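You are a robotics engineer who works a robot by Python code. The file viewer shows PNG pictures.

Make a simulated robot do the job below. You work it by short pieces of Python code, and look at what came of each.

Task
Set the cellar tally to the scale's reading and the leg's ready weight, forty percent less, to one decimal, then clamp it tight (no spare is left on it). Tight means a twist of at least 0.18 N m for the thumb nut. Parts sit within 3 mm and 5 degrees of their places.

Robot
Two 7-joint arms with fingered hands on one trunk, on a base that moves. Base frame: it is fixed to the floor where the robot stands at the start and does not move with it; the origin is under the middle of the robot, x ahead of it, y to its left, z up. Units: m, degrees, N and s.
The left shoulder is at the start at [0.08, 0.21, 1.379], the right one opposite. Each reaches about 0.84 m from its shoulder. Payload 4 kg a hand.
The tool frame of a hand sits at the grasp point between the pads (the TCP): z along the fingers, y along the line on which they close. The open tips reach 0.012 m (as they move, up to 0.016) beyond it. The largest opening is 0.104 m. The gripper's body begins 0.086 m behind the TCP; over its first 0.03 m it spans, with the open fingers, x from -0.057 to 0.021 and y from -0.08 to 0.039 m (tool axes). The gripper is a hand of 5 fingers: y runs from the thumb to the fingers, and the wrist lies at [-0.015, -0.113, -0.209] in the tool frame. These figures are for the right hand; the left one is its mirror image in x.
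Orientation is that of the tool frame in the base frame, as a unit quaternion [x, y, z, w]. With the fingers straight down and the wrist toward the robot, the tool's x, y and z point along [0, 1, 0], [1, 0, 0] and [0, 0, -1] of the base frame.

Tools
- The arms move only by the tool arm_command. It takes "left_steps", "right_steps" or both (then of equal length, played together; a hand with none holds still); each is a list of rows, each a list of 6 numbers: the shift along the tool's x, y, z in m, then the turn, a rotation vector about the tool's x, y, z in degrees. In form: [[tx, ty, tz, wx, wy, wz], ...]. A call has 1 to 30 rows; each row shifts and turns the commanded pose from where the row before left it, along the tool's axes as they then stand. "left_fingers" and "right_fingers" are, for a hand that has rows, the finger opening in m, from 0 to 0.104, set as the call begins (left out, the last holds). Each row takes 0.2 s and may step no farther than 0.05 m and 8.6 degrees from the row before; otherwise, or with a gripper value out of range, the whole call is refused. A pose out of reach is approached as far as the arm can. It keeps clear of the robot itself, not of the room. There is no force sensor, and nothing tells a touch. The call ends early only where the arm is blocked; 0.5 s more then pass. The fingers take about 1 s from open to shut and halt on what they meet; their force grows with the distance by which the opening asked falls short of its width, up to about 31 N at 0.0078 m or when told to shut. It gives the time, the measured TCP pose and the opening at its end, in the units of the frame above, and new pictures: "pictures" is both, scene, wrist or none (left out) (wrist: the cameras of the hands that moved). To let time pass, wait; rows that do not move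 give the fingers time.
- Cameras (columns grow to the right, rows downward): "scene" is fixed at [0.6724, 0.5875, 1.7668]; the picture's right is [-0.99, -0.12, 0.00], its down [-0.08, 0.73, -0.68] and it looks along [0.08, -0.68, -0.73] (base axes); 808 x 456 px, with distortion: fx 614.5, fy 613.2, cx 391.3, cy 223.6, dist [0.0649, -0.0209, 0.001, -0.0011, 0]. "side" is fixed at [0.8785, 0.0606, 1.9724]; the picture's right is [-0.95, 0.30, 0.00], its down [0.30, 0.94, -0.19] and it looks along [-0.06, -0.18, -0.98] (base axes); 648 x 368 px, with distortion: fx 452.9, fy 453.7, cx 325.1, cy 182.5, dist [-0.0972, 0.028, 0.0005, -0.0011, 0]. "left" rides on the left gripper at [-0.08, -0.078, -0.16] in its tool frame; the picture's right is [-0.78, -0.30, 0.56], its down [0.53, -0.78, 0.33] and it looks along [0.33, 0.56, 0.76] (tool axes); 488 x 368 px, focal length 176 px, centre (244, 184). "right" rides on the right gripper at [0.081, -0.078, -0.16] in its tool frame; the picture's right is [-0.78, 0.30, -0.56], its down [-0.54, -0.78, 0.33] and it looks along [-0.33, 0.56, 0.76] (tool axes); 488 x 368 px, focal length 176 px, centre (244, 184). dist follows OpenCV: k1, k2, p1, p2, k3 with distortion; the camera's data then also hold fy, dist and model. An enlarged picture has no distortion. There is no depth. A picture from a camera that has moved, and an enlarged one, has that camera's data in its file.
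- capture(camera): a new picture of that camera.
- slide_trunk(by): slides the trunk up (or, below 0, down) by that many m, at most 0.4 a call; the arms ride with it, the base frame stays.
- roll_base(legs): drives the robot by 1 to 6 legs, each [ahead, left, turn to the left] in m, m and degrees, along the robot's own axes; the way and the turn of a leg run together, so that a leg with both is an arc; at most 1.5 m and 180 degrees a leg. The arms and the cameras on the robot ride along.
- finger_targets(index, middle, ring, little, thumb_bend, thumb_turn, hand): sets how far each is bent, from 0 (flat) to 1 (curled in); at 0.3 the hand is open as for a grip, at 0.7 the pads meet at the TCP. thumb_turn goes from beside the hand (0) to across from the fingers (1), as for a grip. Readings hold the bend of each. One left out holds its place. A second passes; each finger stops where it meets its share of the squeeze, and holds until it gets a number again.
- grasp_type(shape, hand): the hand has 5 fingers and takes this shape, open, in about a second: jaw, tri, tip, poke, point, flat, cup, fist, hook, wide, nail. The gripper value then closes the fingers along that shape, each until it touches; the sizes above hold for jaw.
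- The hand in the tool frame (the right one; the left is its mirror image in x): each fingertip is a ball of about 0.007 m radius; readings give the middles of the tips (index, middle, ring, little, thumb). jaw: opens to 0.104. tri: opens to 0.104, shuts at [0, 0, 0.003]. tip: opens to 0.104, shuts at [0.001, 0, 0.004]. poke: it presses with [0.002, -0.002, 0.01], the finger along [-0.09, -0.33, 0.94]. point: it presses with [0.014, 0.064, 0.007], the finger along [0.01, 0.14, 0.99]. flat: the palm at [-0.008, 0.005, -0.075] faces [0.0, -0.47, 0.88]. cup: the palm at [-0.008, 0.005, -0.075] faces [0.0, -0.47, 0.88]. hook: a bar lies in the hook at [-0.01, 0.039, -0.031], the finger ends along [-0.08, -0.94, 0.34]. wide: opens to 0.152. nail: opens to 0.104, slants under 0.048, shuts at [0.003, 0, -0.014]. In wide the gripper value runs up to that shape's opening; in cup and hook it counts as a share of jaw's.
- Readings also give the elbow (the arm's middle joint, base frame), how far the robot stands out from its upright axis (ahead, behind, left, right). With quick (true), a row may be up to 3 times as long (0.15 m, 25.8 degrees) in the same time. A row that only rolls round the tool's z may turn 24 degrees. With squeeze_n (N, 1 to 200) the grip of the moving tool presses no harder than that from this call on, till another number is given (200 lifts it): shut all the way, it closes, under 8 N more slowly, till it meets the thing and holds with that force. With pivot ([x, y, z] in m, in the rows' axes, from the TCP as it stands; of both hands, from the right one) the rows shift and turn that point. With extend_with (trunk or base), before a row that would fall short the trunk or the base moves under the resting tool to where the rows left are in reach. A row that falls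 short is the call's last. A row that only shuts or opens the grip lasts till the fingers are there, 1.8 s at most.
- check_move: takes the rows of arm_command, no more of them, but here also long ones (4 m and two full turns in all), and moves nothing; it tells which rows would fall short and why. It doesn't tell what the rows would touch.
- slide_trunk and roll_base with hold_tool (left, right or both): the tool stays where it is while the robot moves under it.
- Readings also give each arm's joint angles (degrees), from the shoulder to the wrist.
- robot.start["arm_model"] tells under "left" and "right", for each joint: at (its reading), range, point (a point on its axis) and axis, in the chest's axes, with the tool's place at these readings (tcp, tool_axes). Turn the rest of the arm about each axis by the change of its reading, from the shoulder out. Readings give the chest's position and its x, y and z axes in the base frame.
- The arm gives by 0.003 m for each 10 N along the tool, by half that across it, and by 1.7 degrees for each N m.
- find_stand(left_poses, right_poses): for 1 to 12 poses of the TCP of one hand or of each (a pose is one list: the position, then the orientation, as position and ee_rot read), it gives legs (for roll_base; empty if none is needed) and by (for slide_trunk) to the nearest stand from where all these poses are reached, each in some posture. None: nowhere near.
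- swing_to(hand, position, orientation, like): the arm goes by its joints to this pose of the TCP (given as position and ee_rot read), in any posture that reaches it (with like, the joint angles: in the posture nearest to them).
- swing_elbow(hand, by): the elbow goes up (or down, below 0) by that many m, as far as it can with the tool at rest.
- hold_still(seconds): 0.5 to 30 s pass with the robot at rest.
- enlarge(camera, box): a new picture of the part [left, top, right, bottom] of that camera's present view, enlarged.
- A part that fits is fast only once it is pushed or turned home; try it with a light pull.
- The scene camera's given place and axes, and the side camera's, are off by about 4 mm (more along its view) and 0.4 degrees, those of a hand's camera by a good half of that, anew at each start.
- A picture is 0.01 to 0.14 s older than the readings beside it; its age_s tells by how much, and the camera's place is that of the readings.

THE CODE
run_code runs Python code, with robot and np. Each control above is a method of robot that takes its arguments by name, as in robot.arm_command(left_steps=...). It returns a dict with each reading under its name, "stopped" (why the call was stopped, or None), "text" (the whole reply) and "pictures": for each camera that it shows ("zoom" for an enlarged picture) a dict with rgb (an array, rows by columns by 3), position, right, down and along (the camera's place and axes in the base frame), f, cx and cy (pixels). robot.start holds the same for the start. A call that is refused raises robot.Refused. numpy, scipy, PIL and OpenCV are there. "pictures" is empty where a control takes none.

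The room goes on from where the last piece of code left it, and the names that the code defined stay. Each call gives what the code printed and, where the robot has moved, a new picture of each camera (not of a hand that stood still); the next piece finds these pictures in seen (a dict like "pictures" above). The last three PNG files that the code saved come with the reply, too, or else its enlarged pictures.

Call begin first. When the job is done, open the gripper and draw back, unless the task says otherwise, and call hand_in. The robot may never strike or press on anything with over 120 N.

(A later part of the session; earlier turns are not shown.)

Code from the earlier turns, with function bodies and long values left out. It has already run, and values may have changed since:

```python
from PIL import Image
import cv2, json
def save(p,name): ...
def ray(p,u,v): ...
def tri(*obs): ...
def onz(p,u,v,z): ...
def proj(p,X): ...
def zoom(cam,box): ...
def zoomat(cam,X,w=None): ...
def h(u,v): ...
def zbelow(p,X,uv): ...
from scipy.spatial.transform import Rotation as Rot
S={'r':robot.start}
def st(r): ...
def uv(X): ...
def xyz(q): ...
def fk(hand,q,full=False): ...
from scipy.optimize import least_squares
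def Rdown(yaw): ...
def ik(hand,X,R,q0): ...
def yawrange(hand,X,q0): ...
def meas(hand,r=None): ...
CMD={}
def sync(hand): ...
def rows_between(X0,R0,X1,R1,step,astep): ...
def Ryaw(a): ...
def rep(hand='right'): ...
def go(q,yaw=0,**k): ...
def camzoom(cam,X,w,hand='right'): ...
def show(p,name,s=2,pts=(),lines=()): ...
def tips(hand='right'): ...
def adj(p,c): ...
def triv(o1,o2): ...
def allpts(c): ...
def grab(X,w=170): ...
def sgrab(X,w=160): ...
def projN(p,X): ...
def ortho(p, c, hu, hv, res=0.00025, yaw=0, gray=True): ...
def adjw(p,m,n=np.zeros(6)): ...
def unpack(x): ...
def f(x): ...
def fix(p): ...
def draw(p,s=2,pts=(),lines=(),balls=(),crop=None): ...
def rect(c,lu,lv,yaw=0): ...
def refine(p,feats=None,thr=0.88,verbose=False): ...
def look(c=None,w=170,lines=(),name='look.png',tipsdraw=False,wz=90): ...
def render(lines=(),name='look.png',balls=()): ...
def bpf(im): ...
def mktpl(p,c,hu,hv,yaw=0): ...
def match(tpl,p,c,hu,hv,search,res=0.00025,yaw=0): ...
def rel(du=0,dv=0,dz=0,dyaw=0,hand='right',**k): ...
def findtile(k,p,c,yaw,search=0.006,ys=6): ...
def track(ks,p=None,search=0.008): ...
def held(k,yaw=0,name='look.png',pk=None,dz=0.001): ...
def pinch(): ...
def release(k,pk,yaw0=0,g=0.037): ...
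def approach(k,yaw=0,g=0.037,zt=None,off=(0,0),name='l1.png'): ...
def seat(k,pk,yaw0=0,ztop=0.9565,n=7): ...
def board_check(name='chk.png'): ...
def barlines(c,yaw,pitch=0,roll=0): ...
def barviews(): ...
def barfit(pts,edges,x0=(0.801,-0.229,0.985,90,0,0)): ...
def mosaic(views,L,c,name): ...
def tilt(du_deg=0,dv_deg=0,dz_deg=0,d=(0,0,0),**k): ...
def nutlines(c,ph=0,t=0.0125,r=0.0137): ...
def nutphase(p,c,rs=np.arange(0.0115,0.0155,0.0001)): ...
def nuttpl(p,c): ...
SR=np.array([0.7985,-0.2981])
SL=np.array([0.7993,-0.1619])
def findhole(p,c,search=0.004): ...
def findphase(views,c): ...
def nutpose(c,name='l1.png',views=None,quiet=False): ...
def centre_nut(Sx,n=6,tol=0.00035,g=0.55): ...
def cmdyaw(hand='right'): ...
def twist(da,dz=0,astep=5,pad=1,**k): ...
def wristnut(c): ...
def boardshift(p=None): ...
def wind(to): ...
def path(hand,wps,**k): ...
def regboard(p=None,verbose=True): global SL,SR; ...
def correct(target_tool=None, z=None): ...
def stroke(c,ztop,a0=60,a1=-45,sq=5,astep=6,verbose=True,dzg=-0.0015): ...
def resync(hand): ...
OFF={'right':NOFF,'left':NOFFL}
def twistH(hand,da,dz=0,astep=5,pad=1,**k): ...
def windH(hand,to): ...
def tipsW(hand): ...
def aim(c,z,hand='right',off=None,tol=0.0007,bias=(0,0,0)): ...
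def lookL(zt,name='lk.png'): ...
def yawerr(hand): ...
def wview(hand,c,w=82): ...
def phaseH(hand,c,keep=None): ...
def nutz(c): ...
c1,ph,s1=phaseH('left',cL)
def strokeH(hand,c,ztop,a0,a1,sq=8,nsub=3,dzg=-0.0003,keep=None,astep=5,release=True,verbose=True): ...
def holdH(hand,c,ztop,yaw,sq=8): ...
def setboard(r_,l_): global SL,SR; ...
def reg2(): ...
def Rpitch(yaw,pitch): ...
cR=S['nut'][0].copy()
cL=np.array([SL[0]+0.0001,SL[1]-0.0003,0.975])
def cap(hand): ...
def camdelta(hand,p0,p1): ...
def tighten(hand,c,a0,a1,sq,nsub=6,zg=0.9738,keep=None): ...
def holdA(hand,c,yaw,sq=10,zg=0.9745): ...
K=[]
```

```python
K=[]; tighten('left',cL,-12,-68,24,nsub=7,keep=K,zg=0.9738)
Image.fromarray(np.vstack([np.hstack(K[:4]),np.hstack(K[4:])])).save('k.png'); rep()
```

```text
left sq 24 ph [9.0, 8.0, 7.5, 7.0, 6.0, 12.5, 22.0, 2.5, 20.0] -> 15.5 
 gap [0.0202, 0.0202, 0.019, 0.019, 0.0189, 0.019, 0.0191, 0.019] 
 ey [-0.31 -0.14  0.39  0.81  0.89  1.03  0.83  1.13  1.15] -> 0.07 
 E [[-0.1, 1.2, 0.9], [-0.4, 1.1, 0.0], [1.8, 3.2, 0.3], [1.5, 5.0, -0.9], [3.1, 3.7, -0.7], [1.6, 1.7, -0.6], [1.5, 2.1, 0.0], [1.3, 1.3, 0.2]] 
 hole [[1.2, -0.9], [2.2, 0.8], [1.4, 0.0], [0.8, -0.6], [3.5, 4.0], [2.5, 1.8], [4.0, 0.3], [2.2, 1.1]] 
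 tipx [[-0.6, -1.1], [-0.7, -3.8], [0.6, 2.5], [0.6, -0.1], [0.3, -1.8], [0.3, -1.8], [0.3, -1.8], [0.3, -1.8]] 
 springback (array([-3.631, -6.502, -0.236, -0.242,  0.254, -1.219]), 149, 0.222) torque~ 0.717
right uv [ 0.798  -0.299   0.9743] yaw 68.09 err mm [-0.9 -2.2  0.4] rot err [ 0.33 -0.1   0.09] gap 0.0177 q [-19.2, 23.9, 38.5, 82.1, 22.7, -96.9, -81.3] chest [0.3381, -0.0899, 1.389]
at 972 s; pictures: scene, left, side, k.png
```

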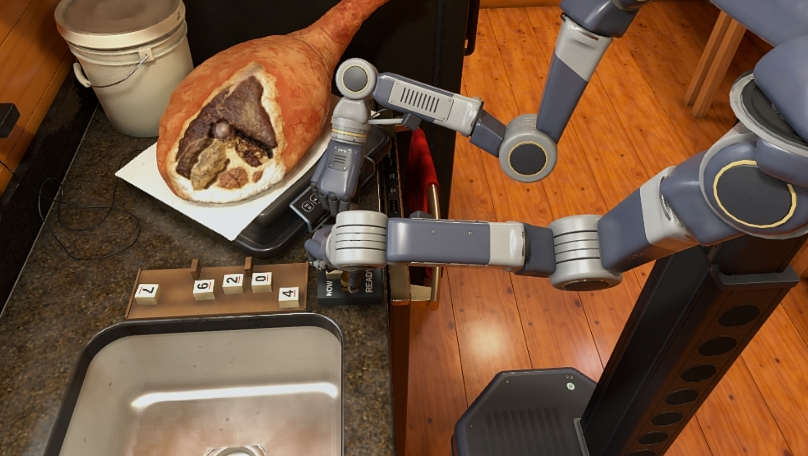

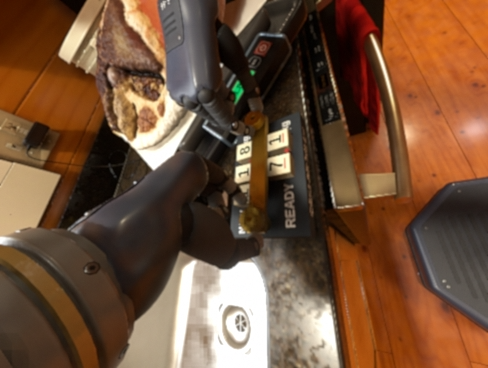

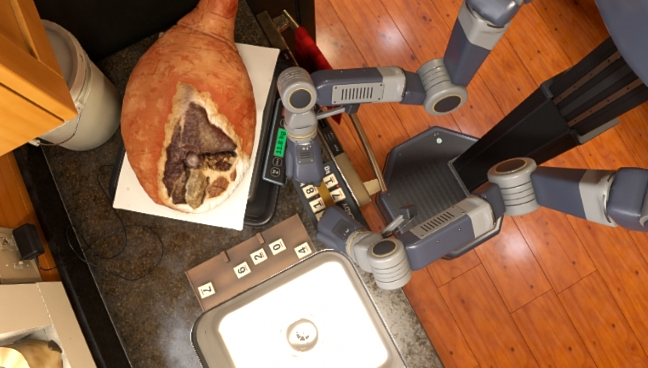

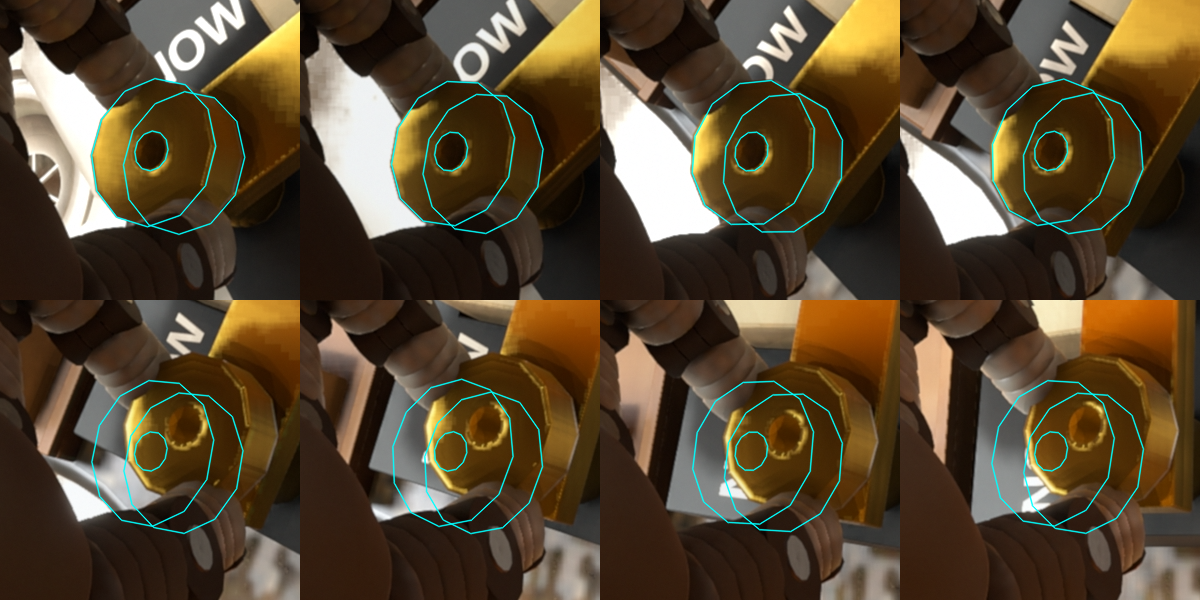

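```python
rel(fingers=0.036,pad=3); resync('right'); resync('left')
rel(hand='left',dz=0.03,step=0.01); rel(dz=0.03,step=0.01)
path('left',[(xyz([0.74,-0.02,1.08]),Ryaw(-50)),(xyz([0.66,0.12,1.10]),Ryaw(-30))],step=0.04,pad=2); rep('left')
go([0.74,-0.31,1.03],10,pad=2)
p=reg2(); Image.fromarray(draw(p,2)).save('b.png')
def phases():
    out=[]
    for s_ in (SR,SL):
        c=np.r_[s_,0.975]; ps=fix(sgrab(c,135)); c1,s1=findhole(ps,c); ph=findphase([ps],c1); out.append((c1.round(4),round(s1,2),float(ph),round(float((ph-S['byaw'])%30),1)))
    print(out); return out
phases()
```

```text
left uv [0.6571 0.1184 1.1045] yaw -29.9 err mm [-2.9 -1.6  4.5] rot err [ 0.2  -0.16  0.1 ] gap 0.0374 q [1.6, 7.5, 35.9, 128.7, 33.1, -115.2, -48.7] chest [0.339, -0.0898, 1.3885]
[ 0.7958 -0.3013  0.975 ] 0.7744499444961548 [ 0.8    -0.1653  0.975 ] 0.9072465896606445
board n 9 res mm 0.32 turn -1.45 SR [ 0.7955 -0.3008] SL [ 0.7998 -0.1647]
board n 9 res mm 0.32 turn -1.45 SR [ 0.7956 -0.3008] SL [ 0.7998 -0.1647]
[(array([ 0.7957, -0.3013,  0.975 ]), 0.8, 20.0, 21.4), (array([ 0.7999, -0.1652,  0.975 ]), 0.91, 14.0, 15.4)]
at 982 s; pictures: scene, right, left, side, b.png
```

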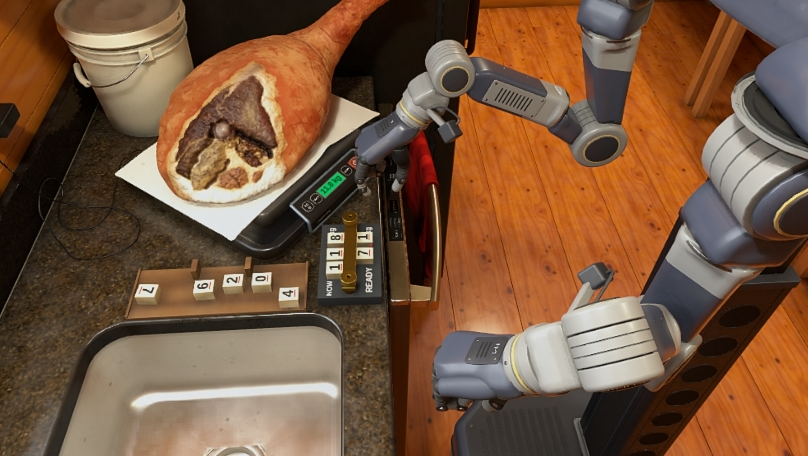

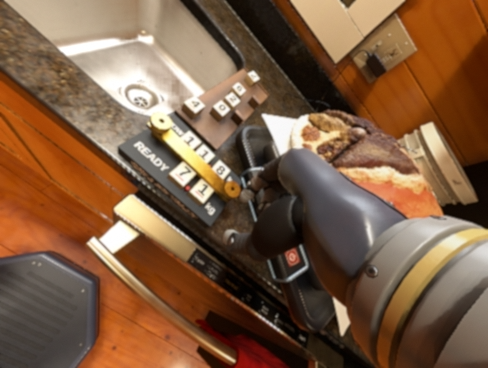

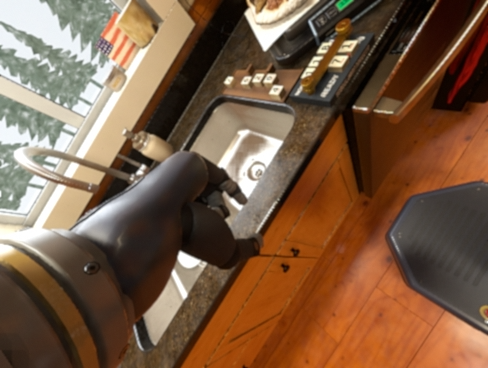

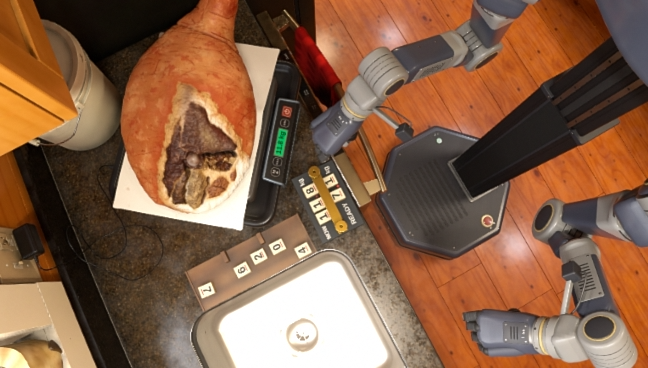

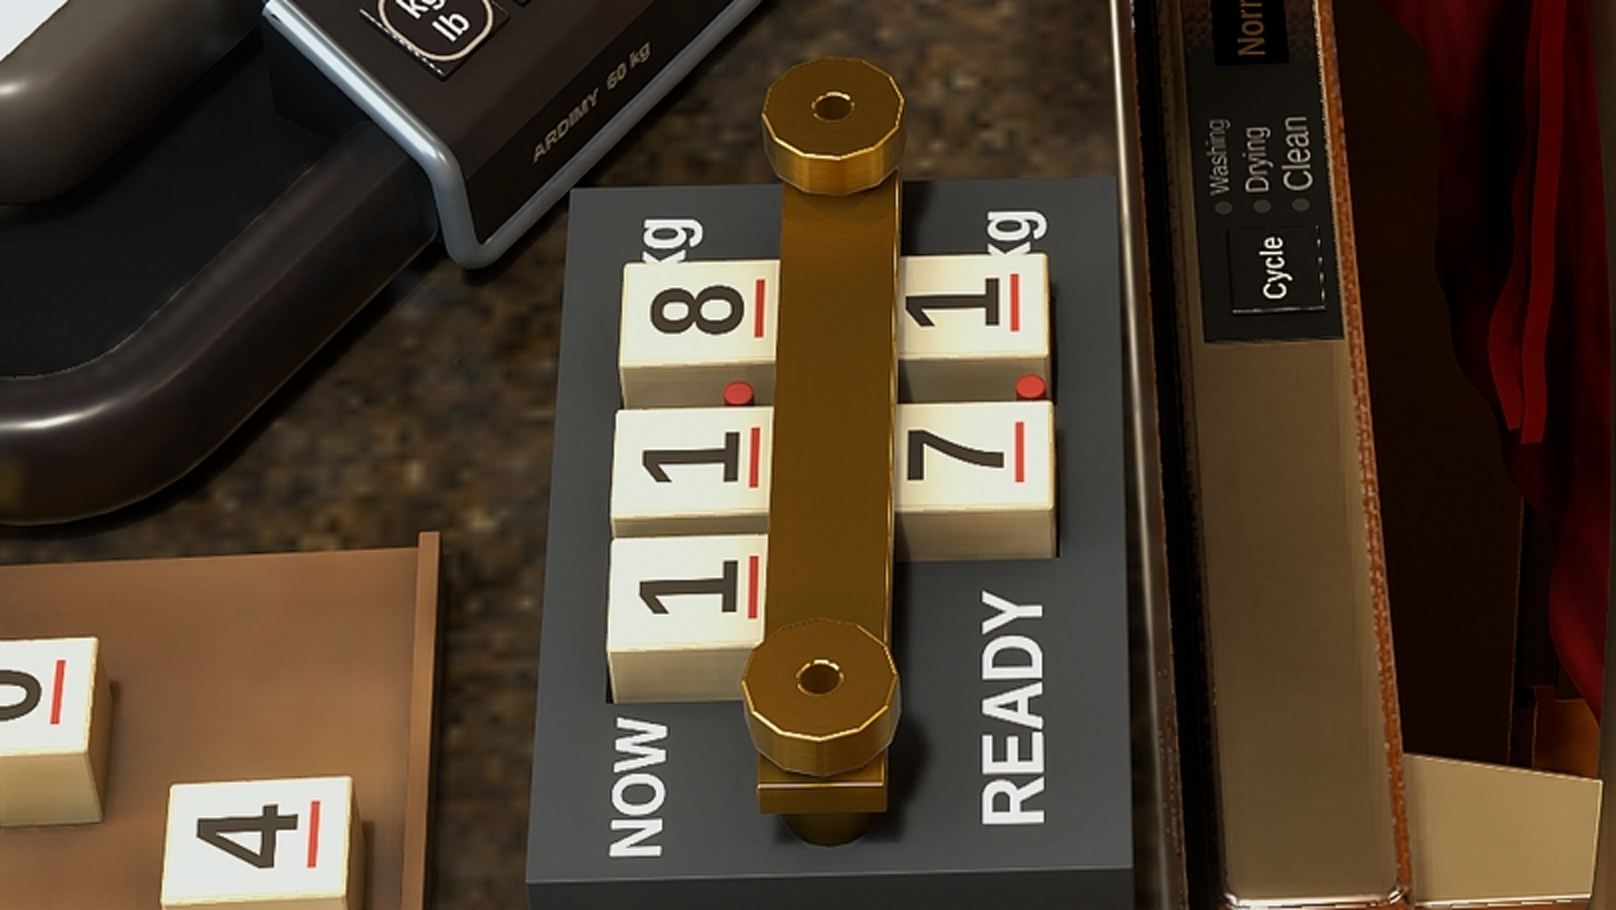

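```python
cR=np.array([SR[0]+0.0001,SR[1]-0.0003,0.975]); cL=np.array([SL[0]+0.0001,SL[1]-0.0003,0.975])
go([cR[0],cR[1],1.005],76,pad=2); rep()
path('left',[(xyz([0.74,-0.02,1.08]),Ryaw(-40)),(xyz([cL[0],cL[1],1.005]),Ryaw(-30))],step=0.03,pad=2); rep('left')
aim(cR,0.985); aim(cR,0.9755); aim(cL,0.985,hand='left'); aim(cL,0.9757,hand='left'); rep(); rep('left')
for y in (-10,0,10):
    X,R=CMD['left']; print(y,path('left',[(X,Ryaw(y))],check=True).split('\n')[0])
```

```text
right uv [ 0.7943 -0.3015  1.0063] yaw 76.59 err mm [-1.4 -0.4  1.3] rot err [ 0.22 -0.05  0.59] gap 0.035 q [-16.5, 28.5, 37.0, 82.4, 21.4, -106.7, -86.7] chest [0.3392, -0.0898, 1.3886]
left uv [ 0.7983 -0.1668  1.0072] yaw -29.83 err mm [-1.6 -1.8  2.2] rot err [ 0.26 -0.01  0.17] gap 0.0374 q [-33.2, 18.2, 6.6, 91.5, 0.3, -72.7, -4.3] chest [0.3394, -0.0903, 1.3886]
right uv [ 0.7981 -0.3002  0.9753] yaw 76.59 err mm [-0.  -0.1  0.1] rot err [ 0.22 -0.05  0.59] gap 0.035 q [-16.3, 26.8, 36.8, 78.3, 22.0, -101.7, -88.8] chest [0.34, -0.0891, 1.3891]
left uv [ 0.8006 -0.164   0.9764] yaw -29.83 err mm [0. 0. 0.] rot err [ 0.26 -0.01  0.17] gap 0.0374 q [-32.6, 16.6, 6.7, 87.4, 1.0, -67.0, -5.1] chest [0.34, -0.0891, 1.3891]
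-10 every row is in reach
0 every row is in reach
10 every row is in reach
at 994 s; pictures: scene, right, left, side
```

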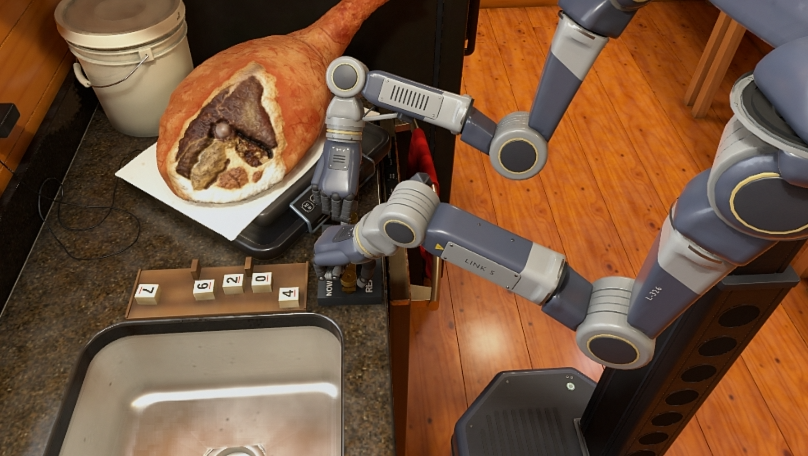

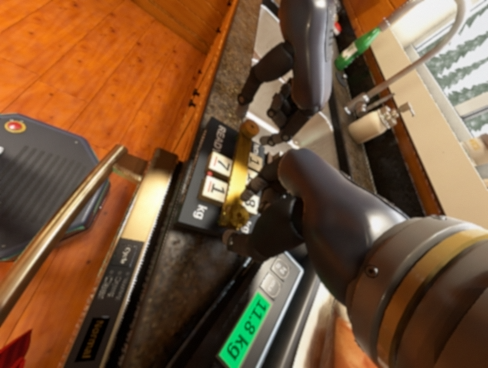

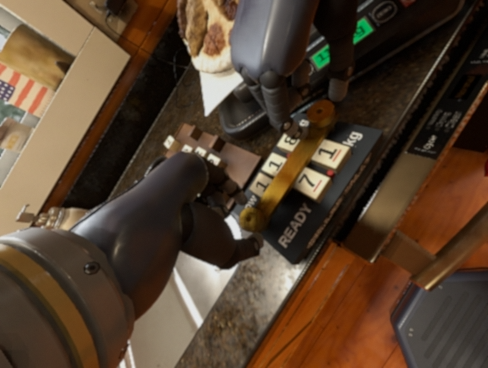

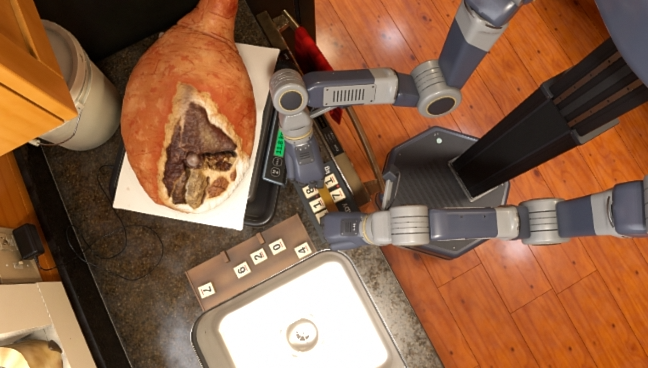

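```python
for y in (-15,-5,4):
    windH('left',y); rep('left'); print(uv(meas('right')[0]))
```

```text
left uv [ 0.8004 -0.1635  0.976 ] yaw -15.14 err mm [-0.2  0.1 -0.4] rot err [ 0.09 -0.35 -0.14] gap 0.0374 q [-36.9, 16.1, 6.1, 87.7, -11.7, -67.7, 15.6] chest [0.34, -0.0893, 1.389]
[ 0.798  -0.3003  0.9753]
left uv [ 0.8006 -0.1637  0.9762] yaw -4.77 err mm [ 0.1 -0.2 -0.2] rot err [0.11 0.23 0.23] gap 0.0374 q [-39.7, 17.5, 5.9, 86.2, -19.5, -71.0, 29.2] chest [0.34, -0.0892, 1.3891]
[ 0.798  -0.3003  0.9753]
left uv [ 0.8005 -0.1634  0.9755] yaw 4.27 err mm [ 0.2 -0.1 -0.9] rot err [0.09 0.08 0.27] gap 0.0374 q [-42.0, 18.7, 5.7, 84.4, -25.5, -74.2, 40.4] chest [0.34, -0.0894, 1.3891]
[ 0.798  -0.3004  0.9753]
at 998 s; pictures: scene, left, side
```

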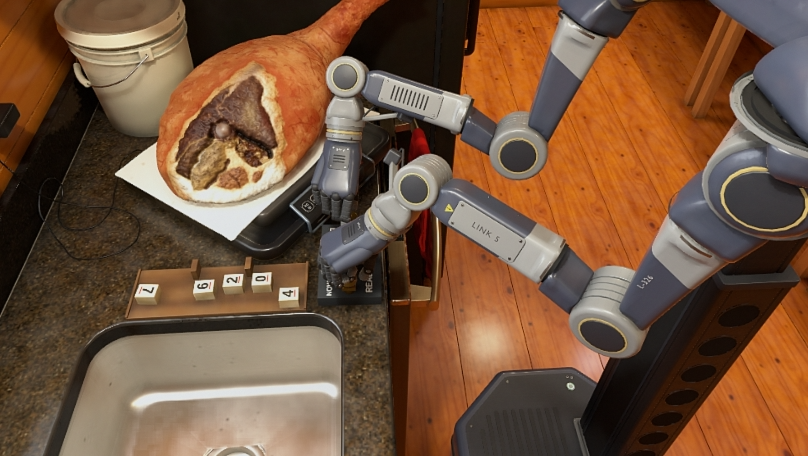

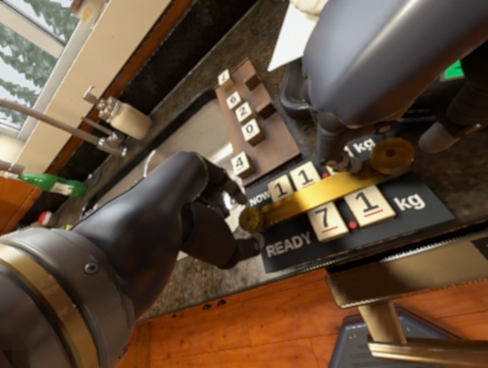

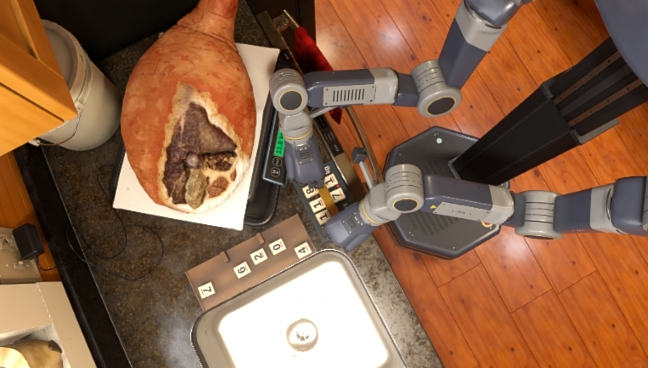

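```python
holdA('right',cR,76,sq=12,zg=0.9752)
K=[]; tighten('left',cL,6,-36,20,nsub=6,keep=K,zg=0.9750)
Image.fromarray(np.vstack([np.hstack(K[:4]),np.hstack(K[3:])])).save('k.png'); rep()
```

```text
right holds, gap 0.0187
left sq 20 ph [14.5, 14.0, 14.0, 13.5, 13.0, 14.0, 13.5, 13.0] -> 14.0 
 gap [0.0214, 0.0211, 0.0199, 0.0196, 0.0199, 0.0205, 0.0204] 
 ey [-0.19 -0.19  0.29  0.8   1.07  0.44  0.57  0.73] -> 0.22 
 E [[1.1, 2.8, -0.4], [0.1, 2.7, 0.2], [0.9, 2.4, -0.3], [0.8, 4.4, -0.7], [0.1, -0.6, -0.2], [0.1, -0.5, 0.1], [0.5, -0.1, -0.1]] 
 hole [[-1.3, -0.1], [-0.9, -0.9], [-0.9, 0.1], [-0.2, -0.6], [-1.2, -1.3], [0.4, -0.9], [0.7, -1.4]] 
 tipx [[0.5, -0.5], [0.5, -0.7], [0.5, -2.1], [0.5, -2.4], [-0.2, 0.8], [-0.2, -1.2], [-0.2, -2.8]] 
 springback (array([-1.149, -1.946,  0.311, -0.06 ,  0.058, -0.666]), 179, 0.145) torque~ 0.392
right uv [ 0.7954 -0.3013  0.9746] yaw 76.36 err mm [ 1.2 -0.4 -1. ] rot err [0.25 0.06 0.36] gap 0.0178 q [-16.5, 26.5, 36.9, 78.9, 22.1, -101.8, -88.7] chest [0.3402, -0.09, 1.389]
at 1011 s; pictures: scene, right, left, side, k.png
```

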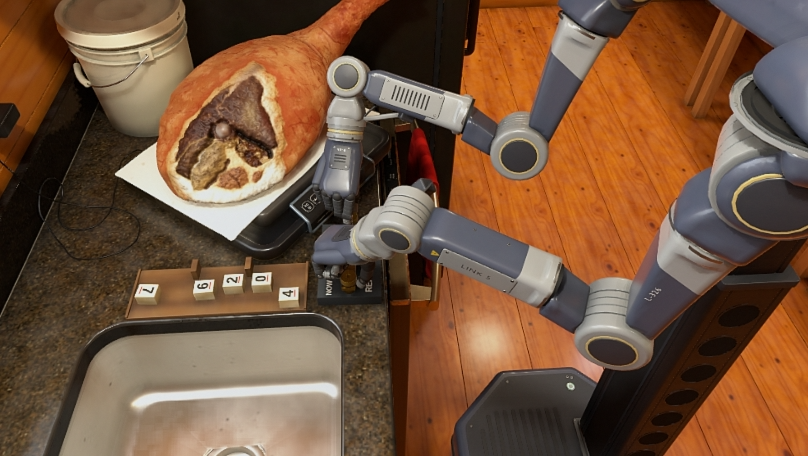

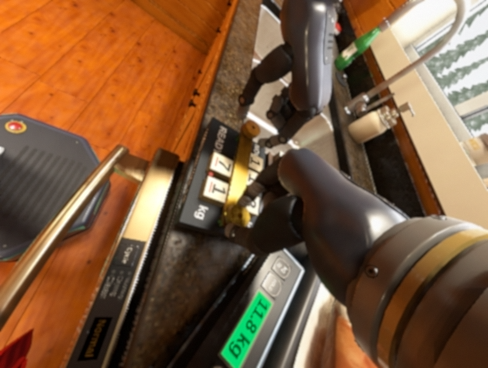

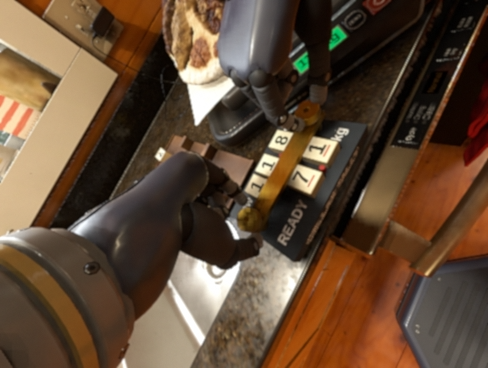

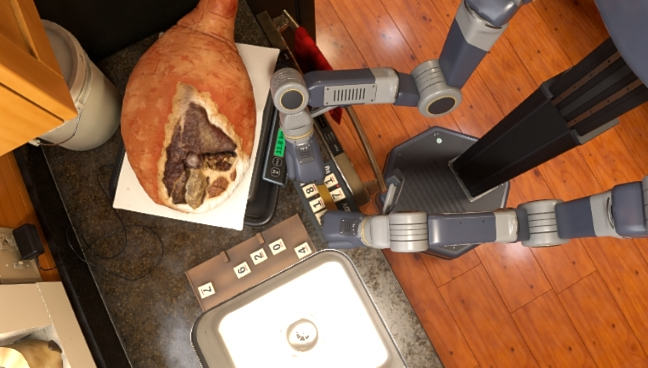

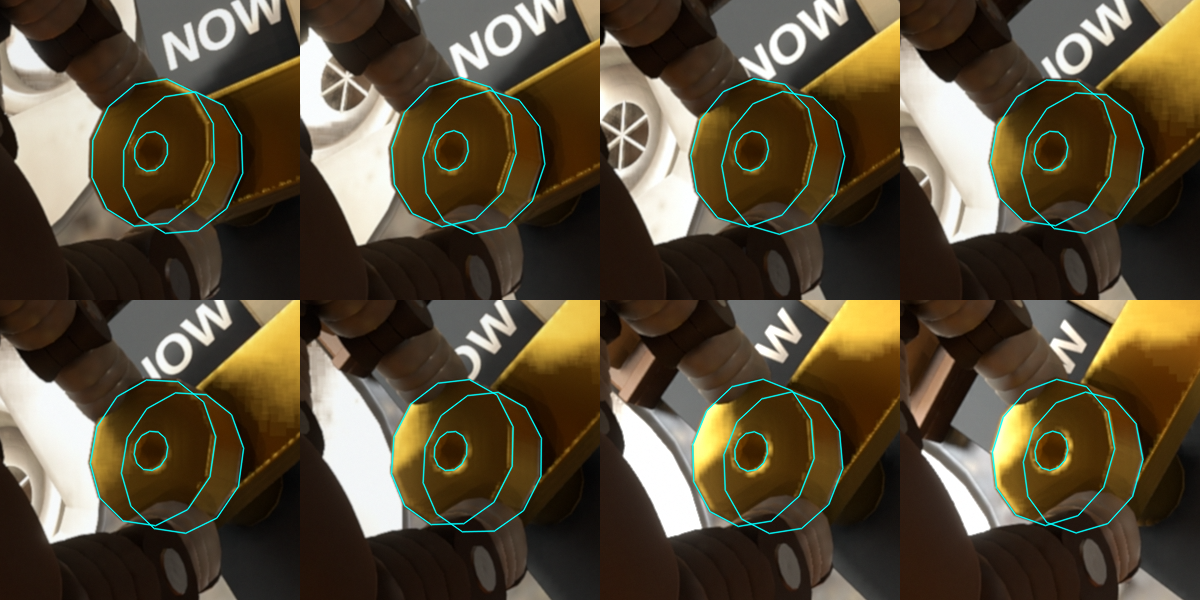

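```python
rel(fingers=0.036,pad=3); resync('right'); resync('left')
holdA('left',cL,-70,sq=14,zg=0.9752)
K=[]; tighten('right',cR,56,12,24,nsub=6,keep=K,zg=0.9745)
Image.fromarray(np.vstack([np.hstack(K[:4]),np.hstack(K[3:])])).save('k.png'); rep('left')
```

```text
left holds, gap 0.02
WARNING short by 0.0116 []
Traceback (most recent call last):
  File "code106", line 3, in <module>
    K=[]; tighten('right',cR,56,12,24,nsub=6,keep=K,zg=0.9745)
          ~~~~~~~^^^^^^^^^^^^^^^^^^^^^^^^^^^^^^^^^^^^^^^^^^^^^
  File "code99", line 42, in tighten
    p0=cap(hand); rel(hand=hand,fingers=0.035,pad=4); p1=cap(hand); dl=camdelta(hand,p0,p1); c2,ph,s2=phaseH(hand,cc)
                  ~~~^^^^^^^^^^^^^^^^^^^^^^^^^^^^^^^
  File "code22", line 3, in rel
    X,R=CMD[hand]; return path(hand,[(X+xyz([du,dv,dz]),Rot.from_euler('z',dyaw,degrees=True).as_matrix()@R)],**k)
                          ~~~~^^^^^^^^^^^^^^^^^^^^^^^^^^^^^^^^^^^^^^^^^^^^^^^^^^^^^^^^^^^^^^^^^^^^^^^^^^^^^^^^^^^^
  File "code75", line 9, in path
    if e_>0.009: sync(hand); raise RuntimeError('short')
                             ^^^^^^^^^^^^^^^^^^^^^^^^^^^
RuntimeError: short
at 1030 s; pictures: scene, right, left, side, 1650_zoom.png, 1653_zoom.png, 1656_zoom.png
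```

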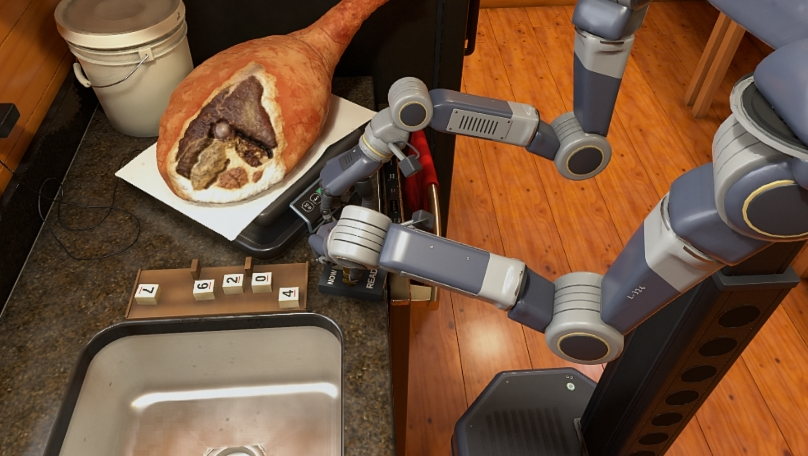

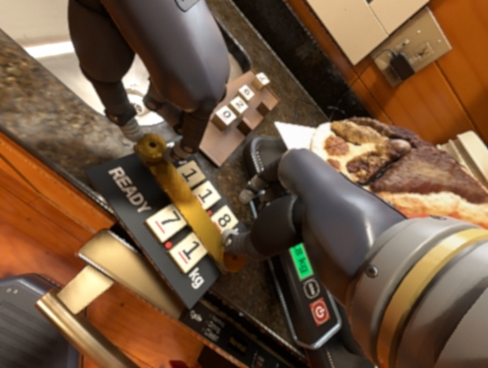

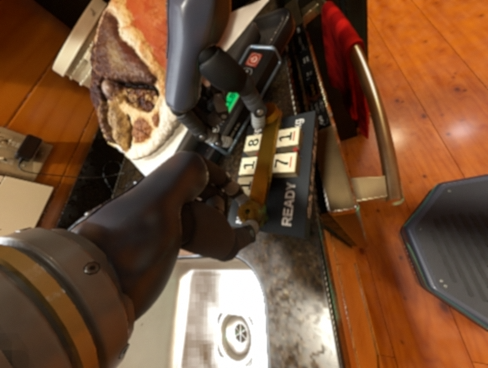

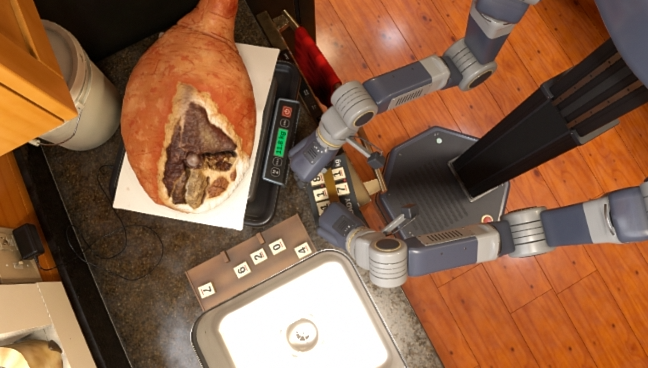

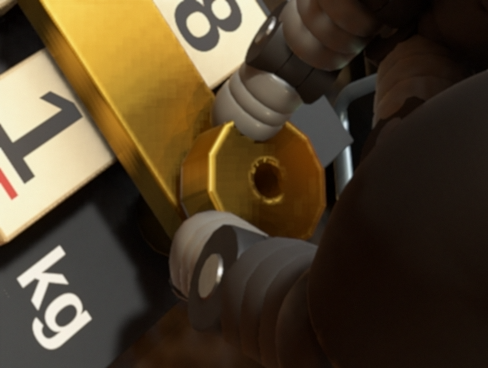

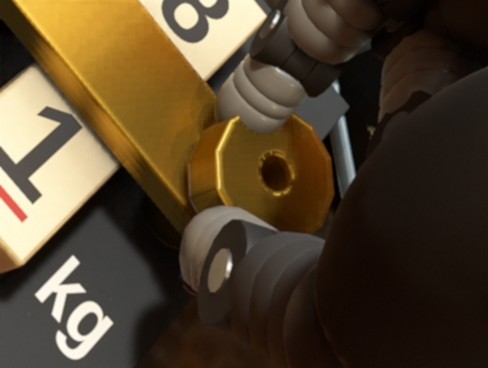

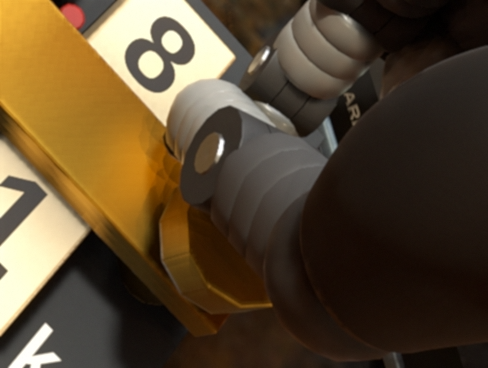

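```python
S['r']=robot.hold_still(seconds=0.5); rep(); rep('left'); print(S['r']['right_fingertips'],S['r']['left_fingertips'])
print([uv(t) for t in tipsW('right')],[uv(t) for t in tipsW('left')])
pl=wview('left',[0.785,-0.27,0.96],150); pr=fix(grab([0.785,-0.25,0.96],220)); pd=fix(camzoom('side',xyz([0.79,-0.235,0.95]),150))
Image.fromarray(np.hstack([draw(pl,2),draw(pr,2)])).save('a.png'); Image.fromarray(draw(pd,2)).save('b.png'); Image.fromarray(np.vstack([np.hstack(K[:4]),np.hstack(K[3:7])])).save('k.png')
```

```text
right uv [ 0.8009 -0.2961  0.9783] yaw 11.81 err mm [-1.1 -3.4 -1.1] rot err [-0.17  0.32  0.  ] gap 0.0405 q [-41.0, 6.6, 40.9, 100.2, 4.3, -68.0, -12.4] chest [0.3398, -0.0896, 1.3879]
left uv [ 0.7968 -0.1729  0.9764] yaw -70.65 err mm [-3.3 -7.8  1.1] rot err [-0.37  0.31 -0.65] gap 0.0215 q [-21.2, 24.8, 4.0, 76.5, 28.4, -79.0, -53.8] chest [0.3398, -0.0896, 1.3879]
[[0.0001, 0.0247, 0.004], [-0.009, -0.004, -0.0475], [-0.0248, -0.0066, -0.0548], [-0.0366, -0.0074, -0.0618], [0.0058, -0.0237, 0.0016]] [[-0.0022, 0.0229, 0.005], [0.0084, -0.0021, -0.0587], [0.0255, -0.0041, -0.0658], [0.0372, -0.0052, -0.0709], [-0.0005, -0.0107, 0.0015]]
[array([ 0.8251, -0.2909,  0.9747]), array([ 0.7766, -0.2953,  0.9764])] [array([ 0.8023, -0.1953,  0.9715]), array([ 0.7927, -0.163 ,  0.9749])]
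at 1031 s; pictures: scene, right, side, a.png, b.png, k.png
```

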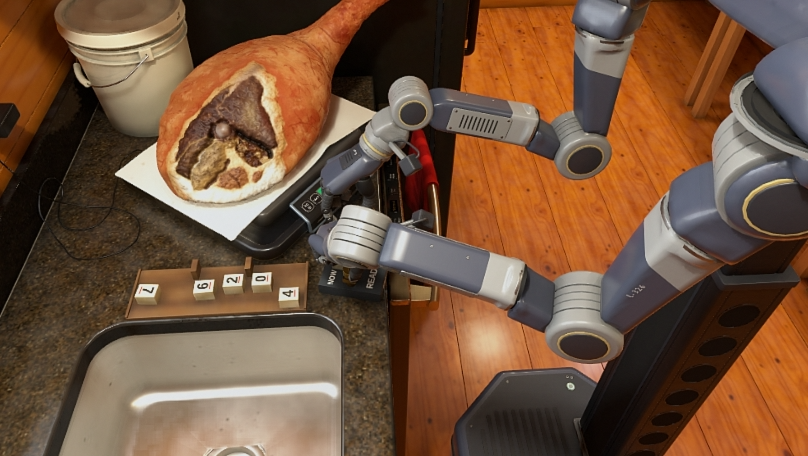

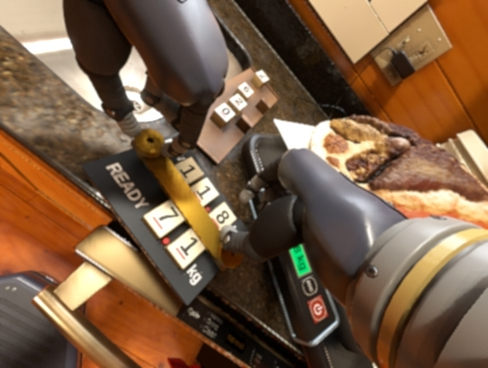

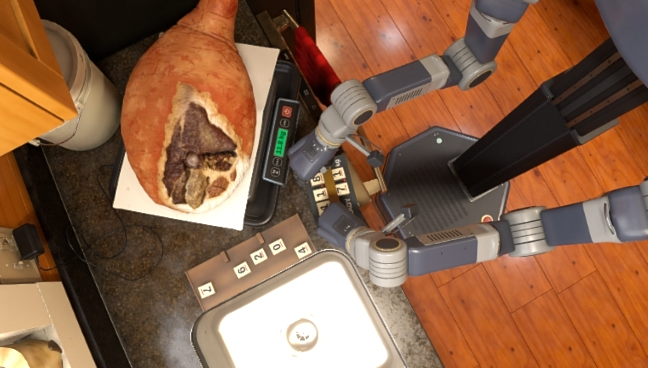

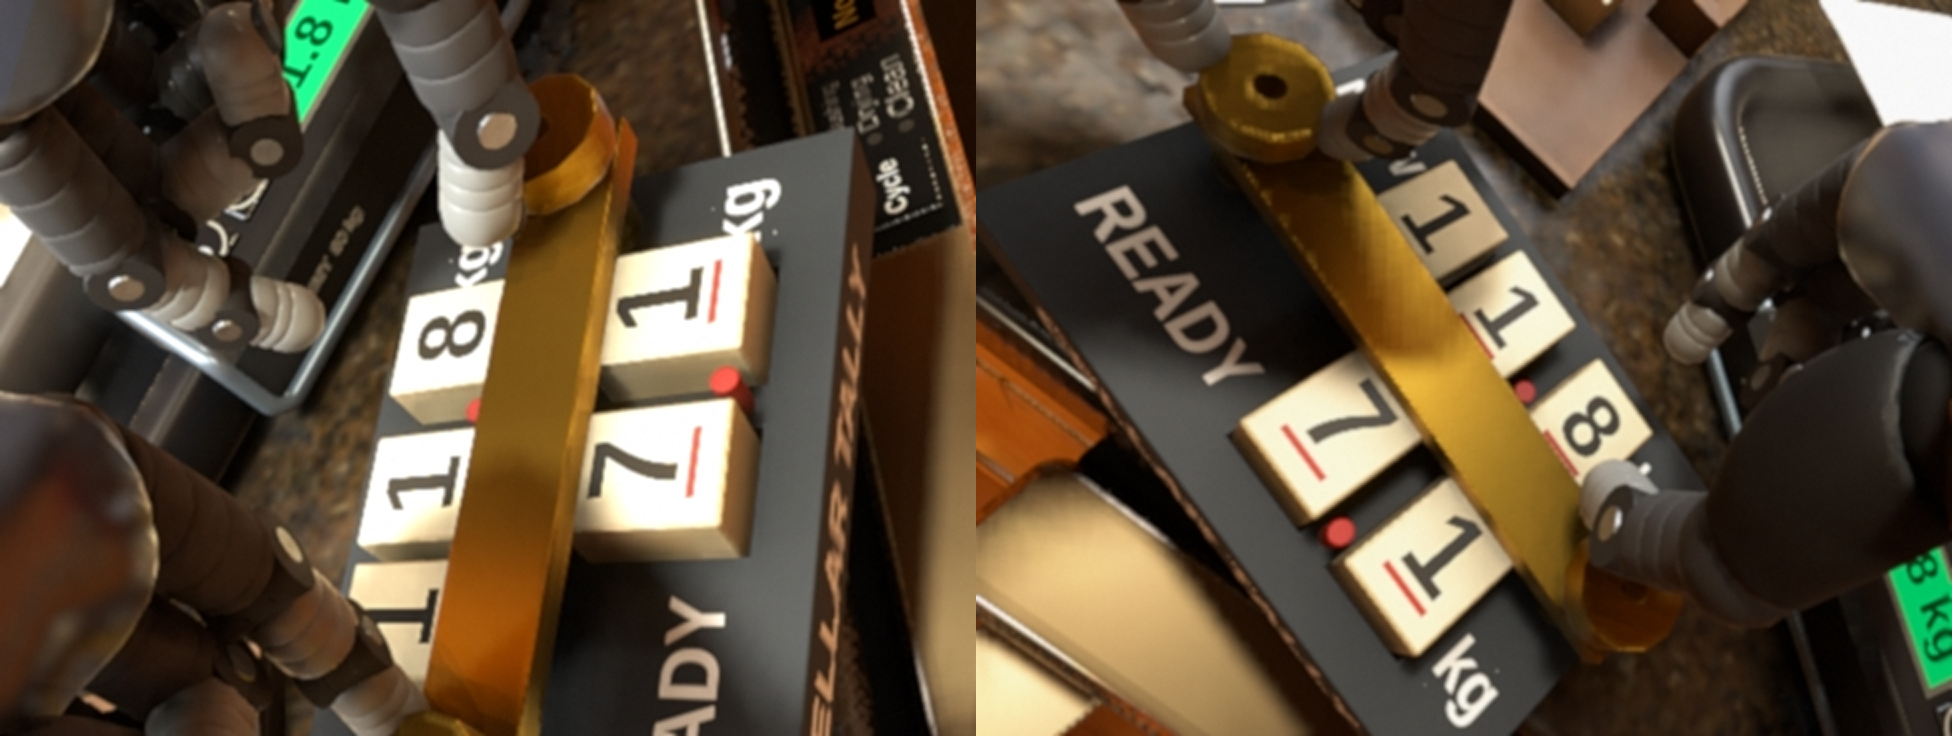

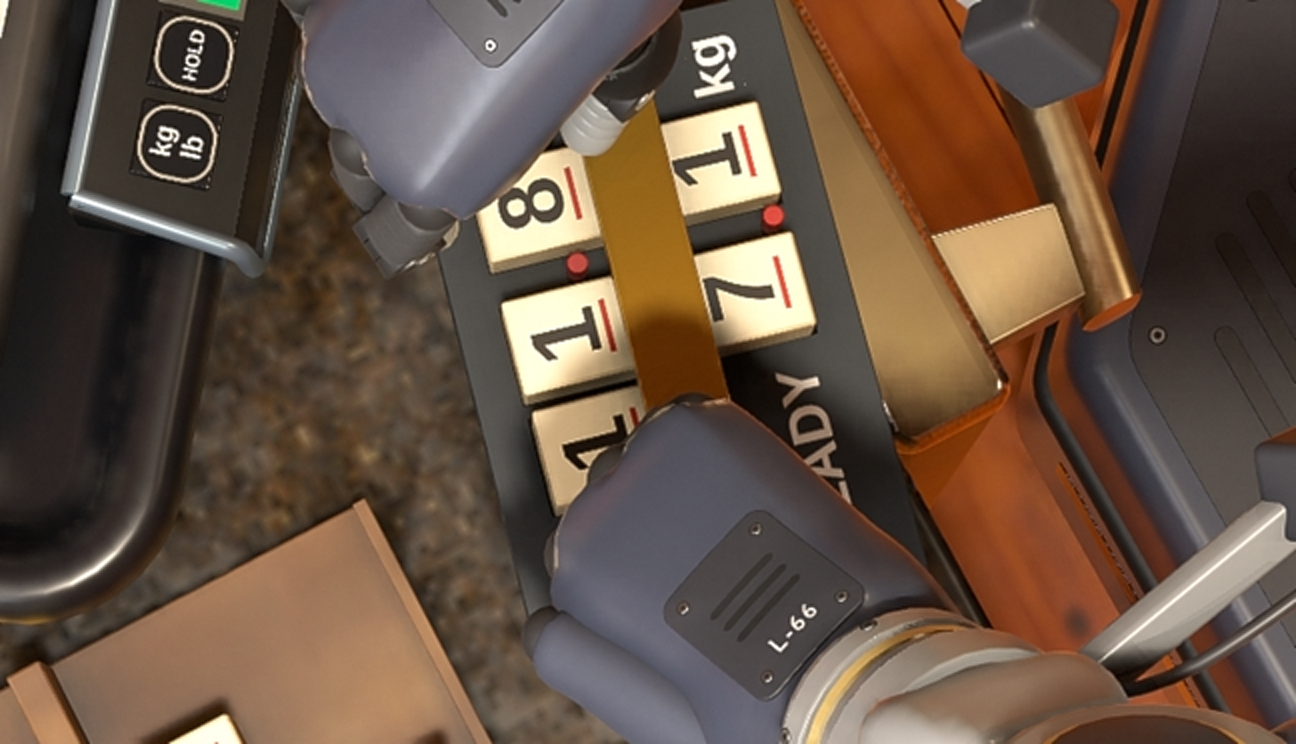

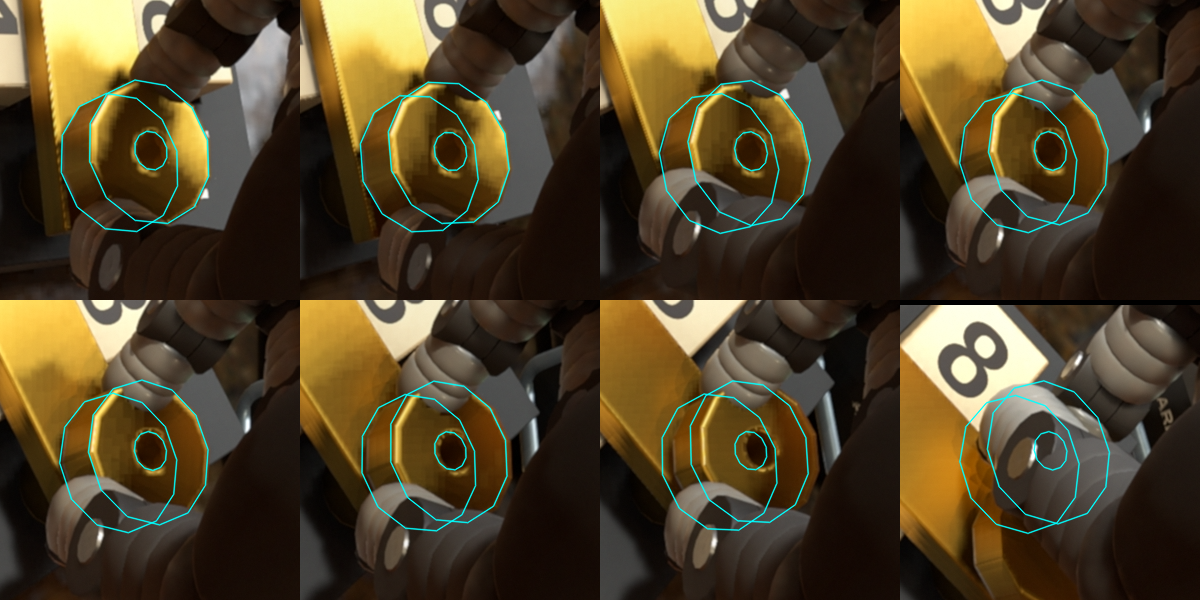

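```python
resync('right'); rel(du=0.003,dv=0.003,dz=0.006,step=0.003,pad=1); rel(dz=0.025,step=0.008,pad=1); rep(); rep('left')
resync('left')
X,R=CMD['left']; robot.arm_command(left_steps=[[0]*6]*4,left_fingers=0.045); S['r']=robot.hold_still(seconds=0.5); rep('left'); resync('left')
rel(hand='left',dz=0.03,step=0.008,pad=1); rep('left')
path('left',[(xyz([0.76,-0.05,1.06]),Ryaw(-40)),(xyz([0.70,0.08,1.08]),Ryaw(-30))],step=0.04,pad=2)
go([0.74,-0.33,1.04],10,pad=2)
p=fix(sgrab([0.79,-0.235,0.95],190)); Image.fromarray(draw(p,2)).save('b.png')
r_,s1=findhole(p,np.array([0.768,-0.31,0.975]),0.012); l_,s2=findhole(p,np.array([0.797,-0.173,0.975]),0.012); print(r_,s1,l_,s2,np.linalg.norm(r_-l_))
```

```text
WARNING short by 0.0097 []
Traceback (most recent call last):
  File "code108", line 1, in <module>
    resync('right'); rel(du=0.003,dv=0.003,dz=0.006,step=0.003,pad=1); rel(dz=0.025,step=0.008,pad=1); rep(); rep('left')
                     ~~~^^^^^^^^^^^^^^^^^^^^^^^^^^^^^^^^^^^^^^^^^^^^^
  File "code22", line 3, in rel
    X,R=CMD[hand]; return path(hand,[(X+xyz([du,dv,dz]),Rot.from_euler('z',dyaw,degrees=True).as_matrix()@R)],**k)
                          ~~~~^^^^^^^^^^^^^^^^^^^^^^^^^^^^^^^^^^^^^^^^^^^^^^^^^^^^^^^^^^^^^^^^^^^^^^^^^^^^^^^^^^^^
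  File "code75", line 9, in path
    if e_>0.009: sync(hand); raise RuntimeError('short')
                             ^^^^^^^^^^^^^^^^^^^^^^^^^^^
RuntimeError: short
at 1033 s; pictures: scene, right, side
```

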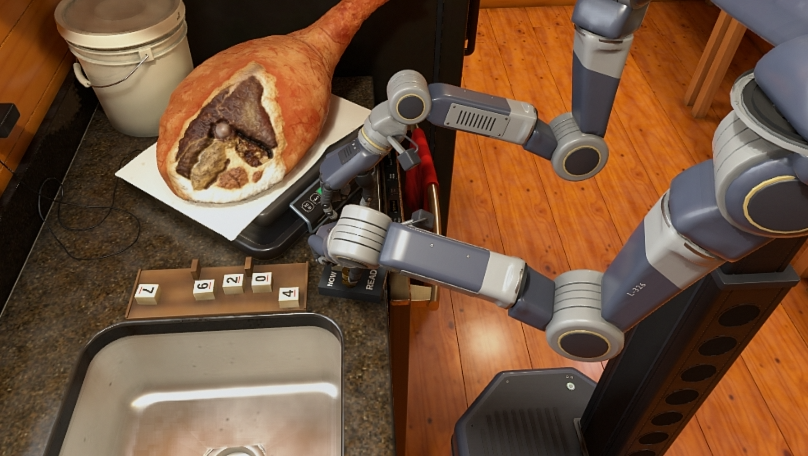

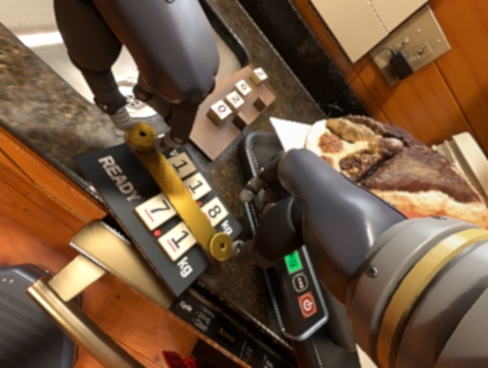

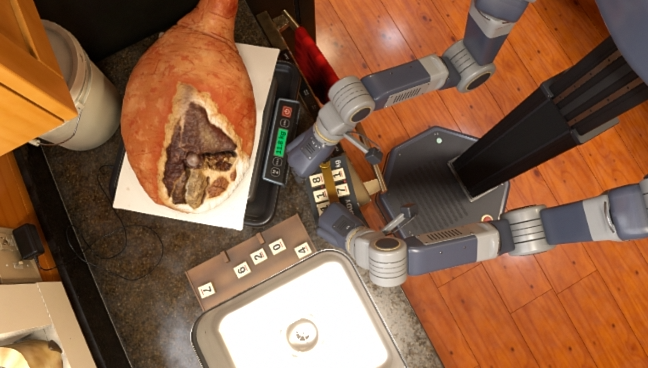

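```python
rep(); CMD['right']=(meas('right')[0],Ryaw(12)); rel(dz=0.025,step=0.008,pad=1); rep(); rep('left')
S['r']=robot.arm_command(left_steps=[[0]*6]*4,left_fingers=0.045); rep('left'); resync('left')
rel(hand='left',dz=0.03,step=0.008,pad=1); rep('left')
path('left',[(xyz([0.76,-0.05,1.06]),Ryaw(-40)),(xyz([0.70,0.08,1.08]),Ryaw(-30))],step=0.04,pad=2)
go([0.74,-0.33,1.04],10,pad=2)
p=fix(sgrab([0.79,-0.235,0.95],190)); Image.fromarray(draw(p,2)).save('b.png')
r_,s1=findhole(p,np.array([0.768,-0.31,0.975]),0.012); l_,s2=findhole(p,np.array([0.797,-0.173,0.975]),0.012); print(r_,s1,l_,s2,np.linalg.norm(r_-l_))
```

```text
right uv [ 0.802  -0.3025  0.9857] yaw 12.13 err mm [0. 0. 0.] rot err [0. 0. 0.] gap 0.0419 q [-40.3, 8.1, 41.1, 100.6, 3.2, -70.3, -13.9] chest [0.3389, -0.0918, 1.3875]
right uv [ 0.8012 -0.3021  1.0055] yaw 12.39 err mm [-0.9  0.4 -5.2] rot err [ 0.24 -0.08  0.39] gap 0.034 q [-39.4, 10.0, 40.7, 103.4, 2.5, -74.9, -14.7] chest [0.3397, -0.0903, 1.3891]
left uv [ 0.7993 -0.1707  0.9761] yaw -70.18 err mm [-0.8 -5.6  0.8] rot err [-0.02  0.23 -0.18] gap 0.019 q [-20.9, 24.8, 4.2, 76.5, 27.9, -79.0, -53.8] chest [0.3397, -0.0903, 1.3891]
left uv [ 0.8012 -0.1658  0.9759] yaw -69.82 err mm [ 1.1 -0.7  0.6] rot err [0.22 0.13 0.18] gap 0.0445 q [-20.8, 24.8, 4.3, 76.7, 27.6, -79.1, -53.7] chest [0.3397, -0.089, 1.3874]
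left uv [ 0.7993 -0.1658  1.0068] yaw -69.82 err mm [-1.9  0.   0.9] rot err [0.23 0.02 0.18] gap 0.0445 q [-20.6, 26.4, 4.0, 80.5, 27.1, -83.8, -51.1] chest [0.3397, -0.0891, 1.3874]
[ 0.7665 -0.3067  0.975 ] 0.8925135135650635 [ 0.7981 -0.1744  0.975 ] 0.9685227274894714 0.13602150565259888
at 1043 s; pictures: scene, right, left, side, b.png
```

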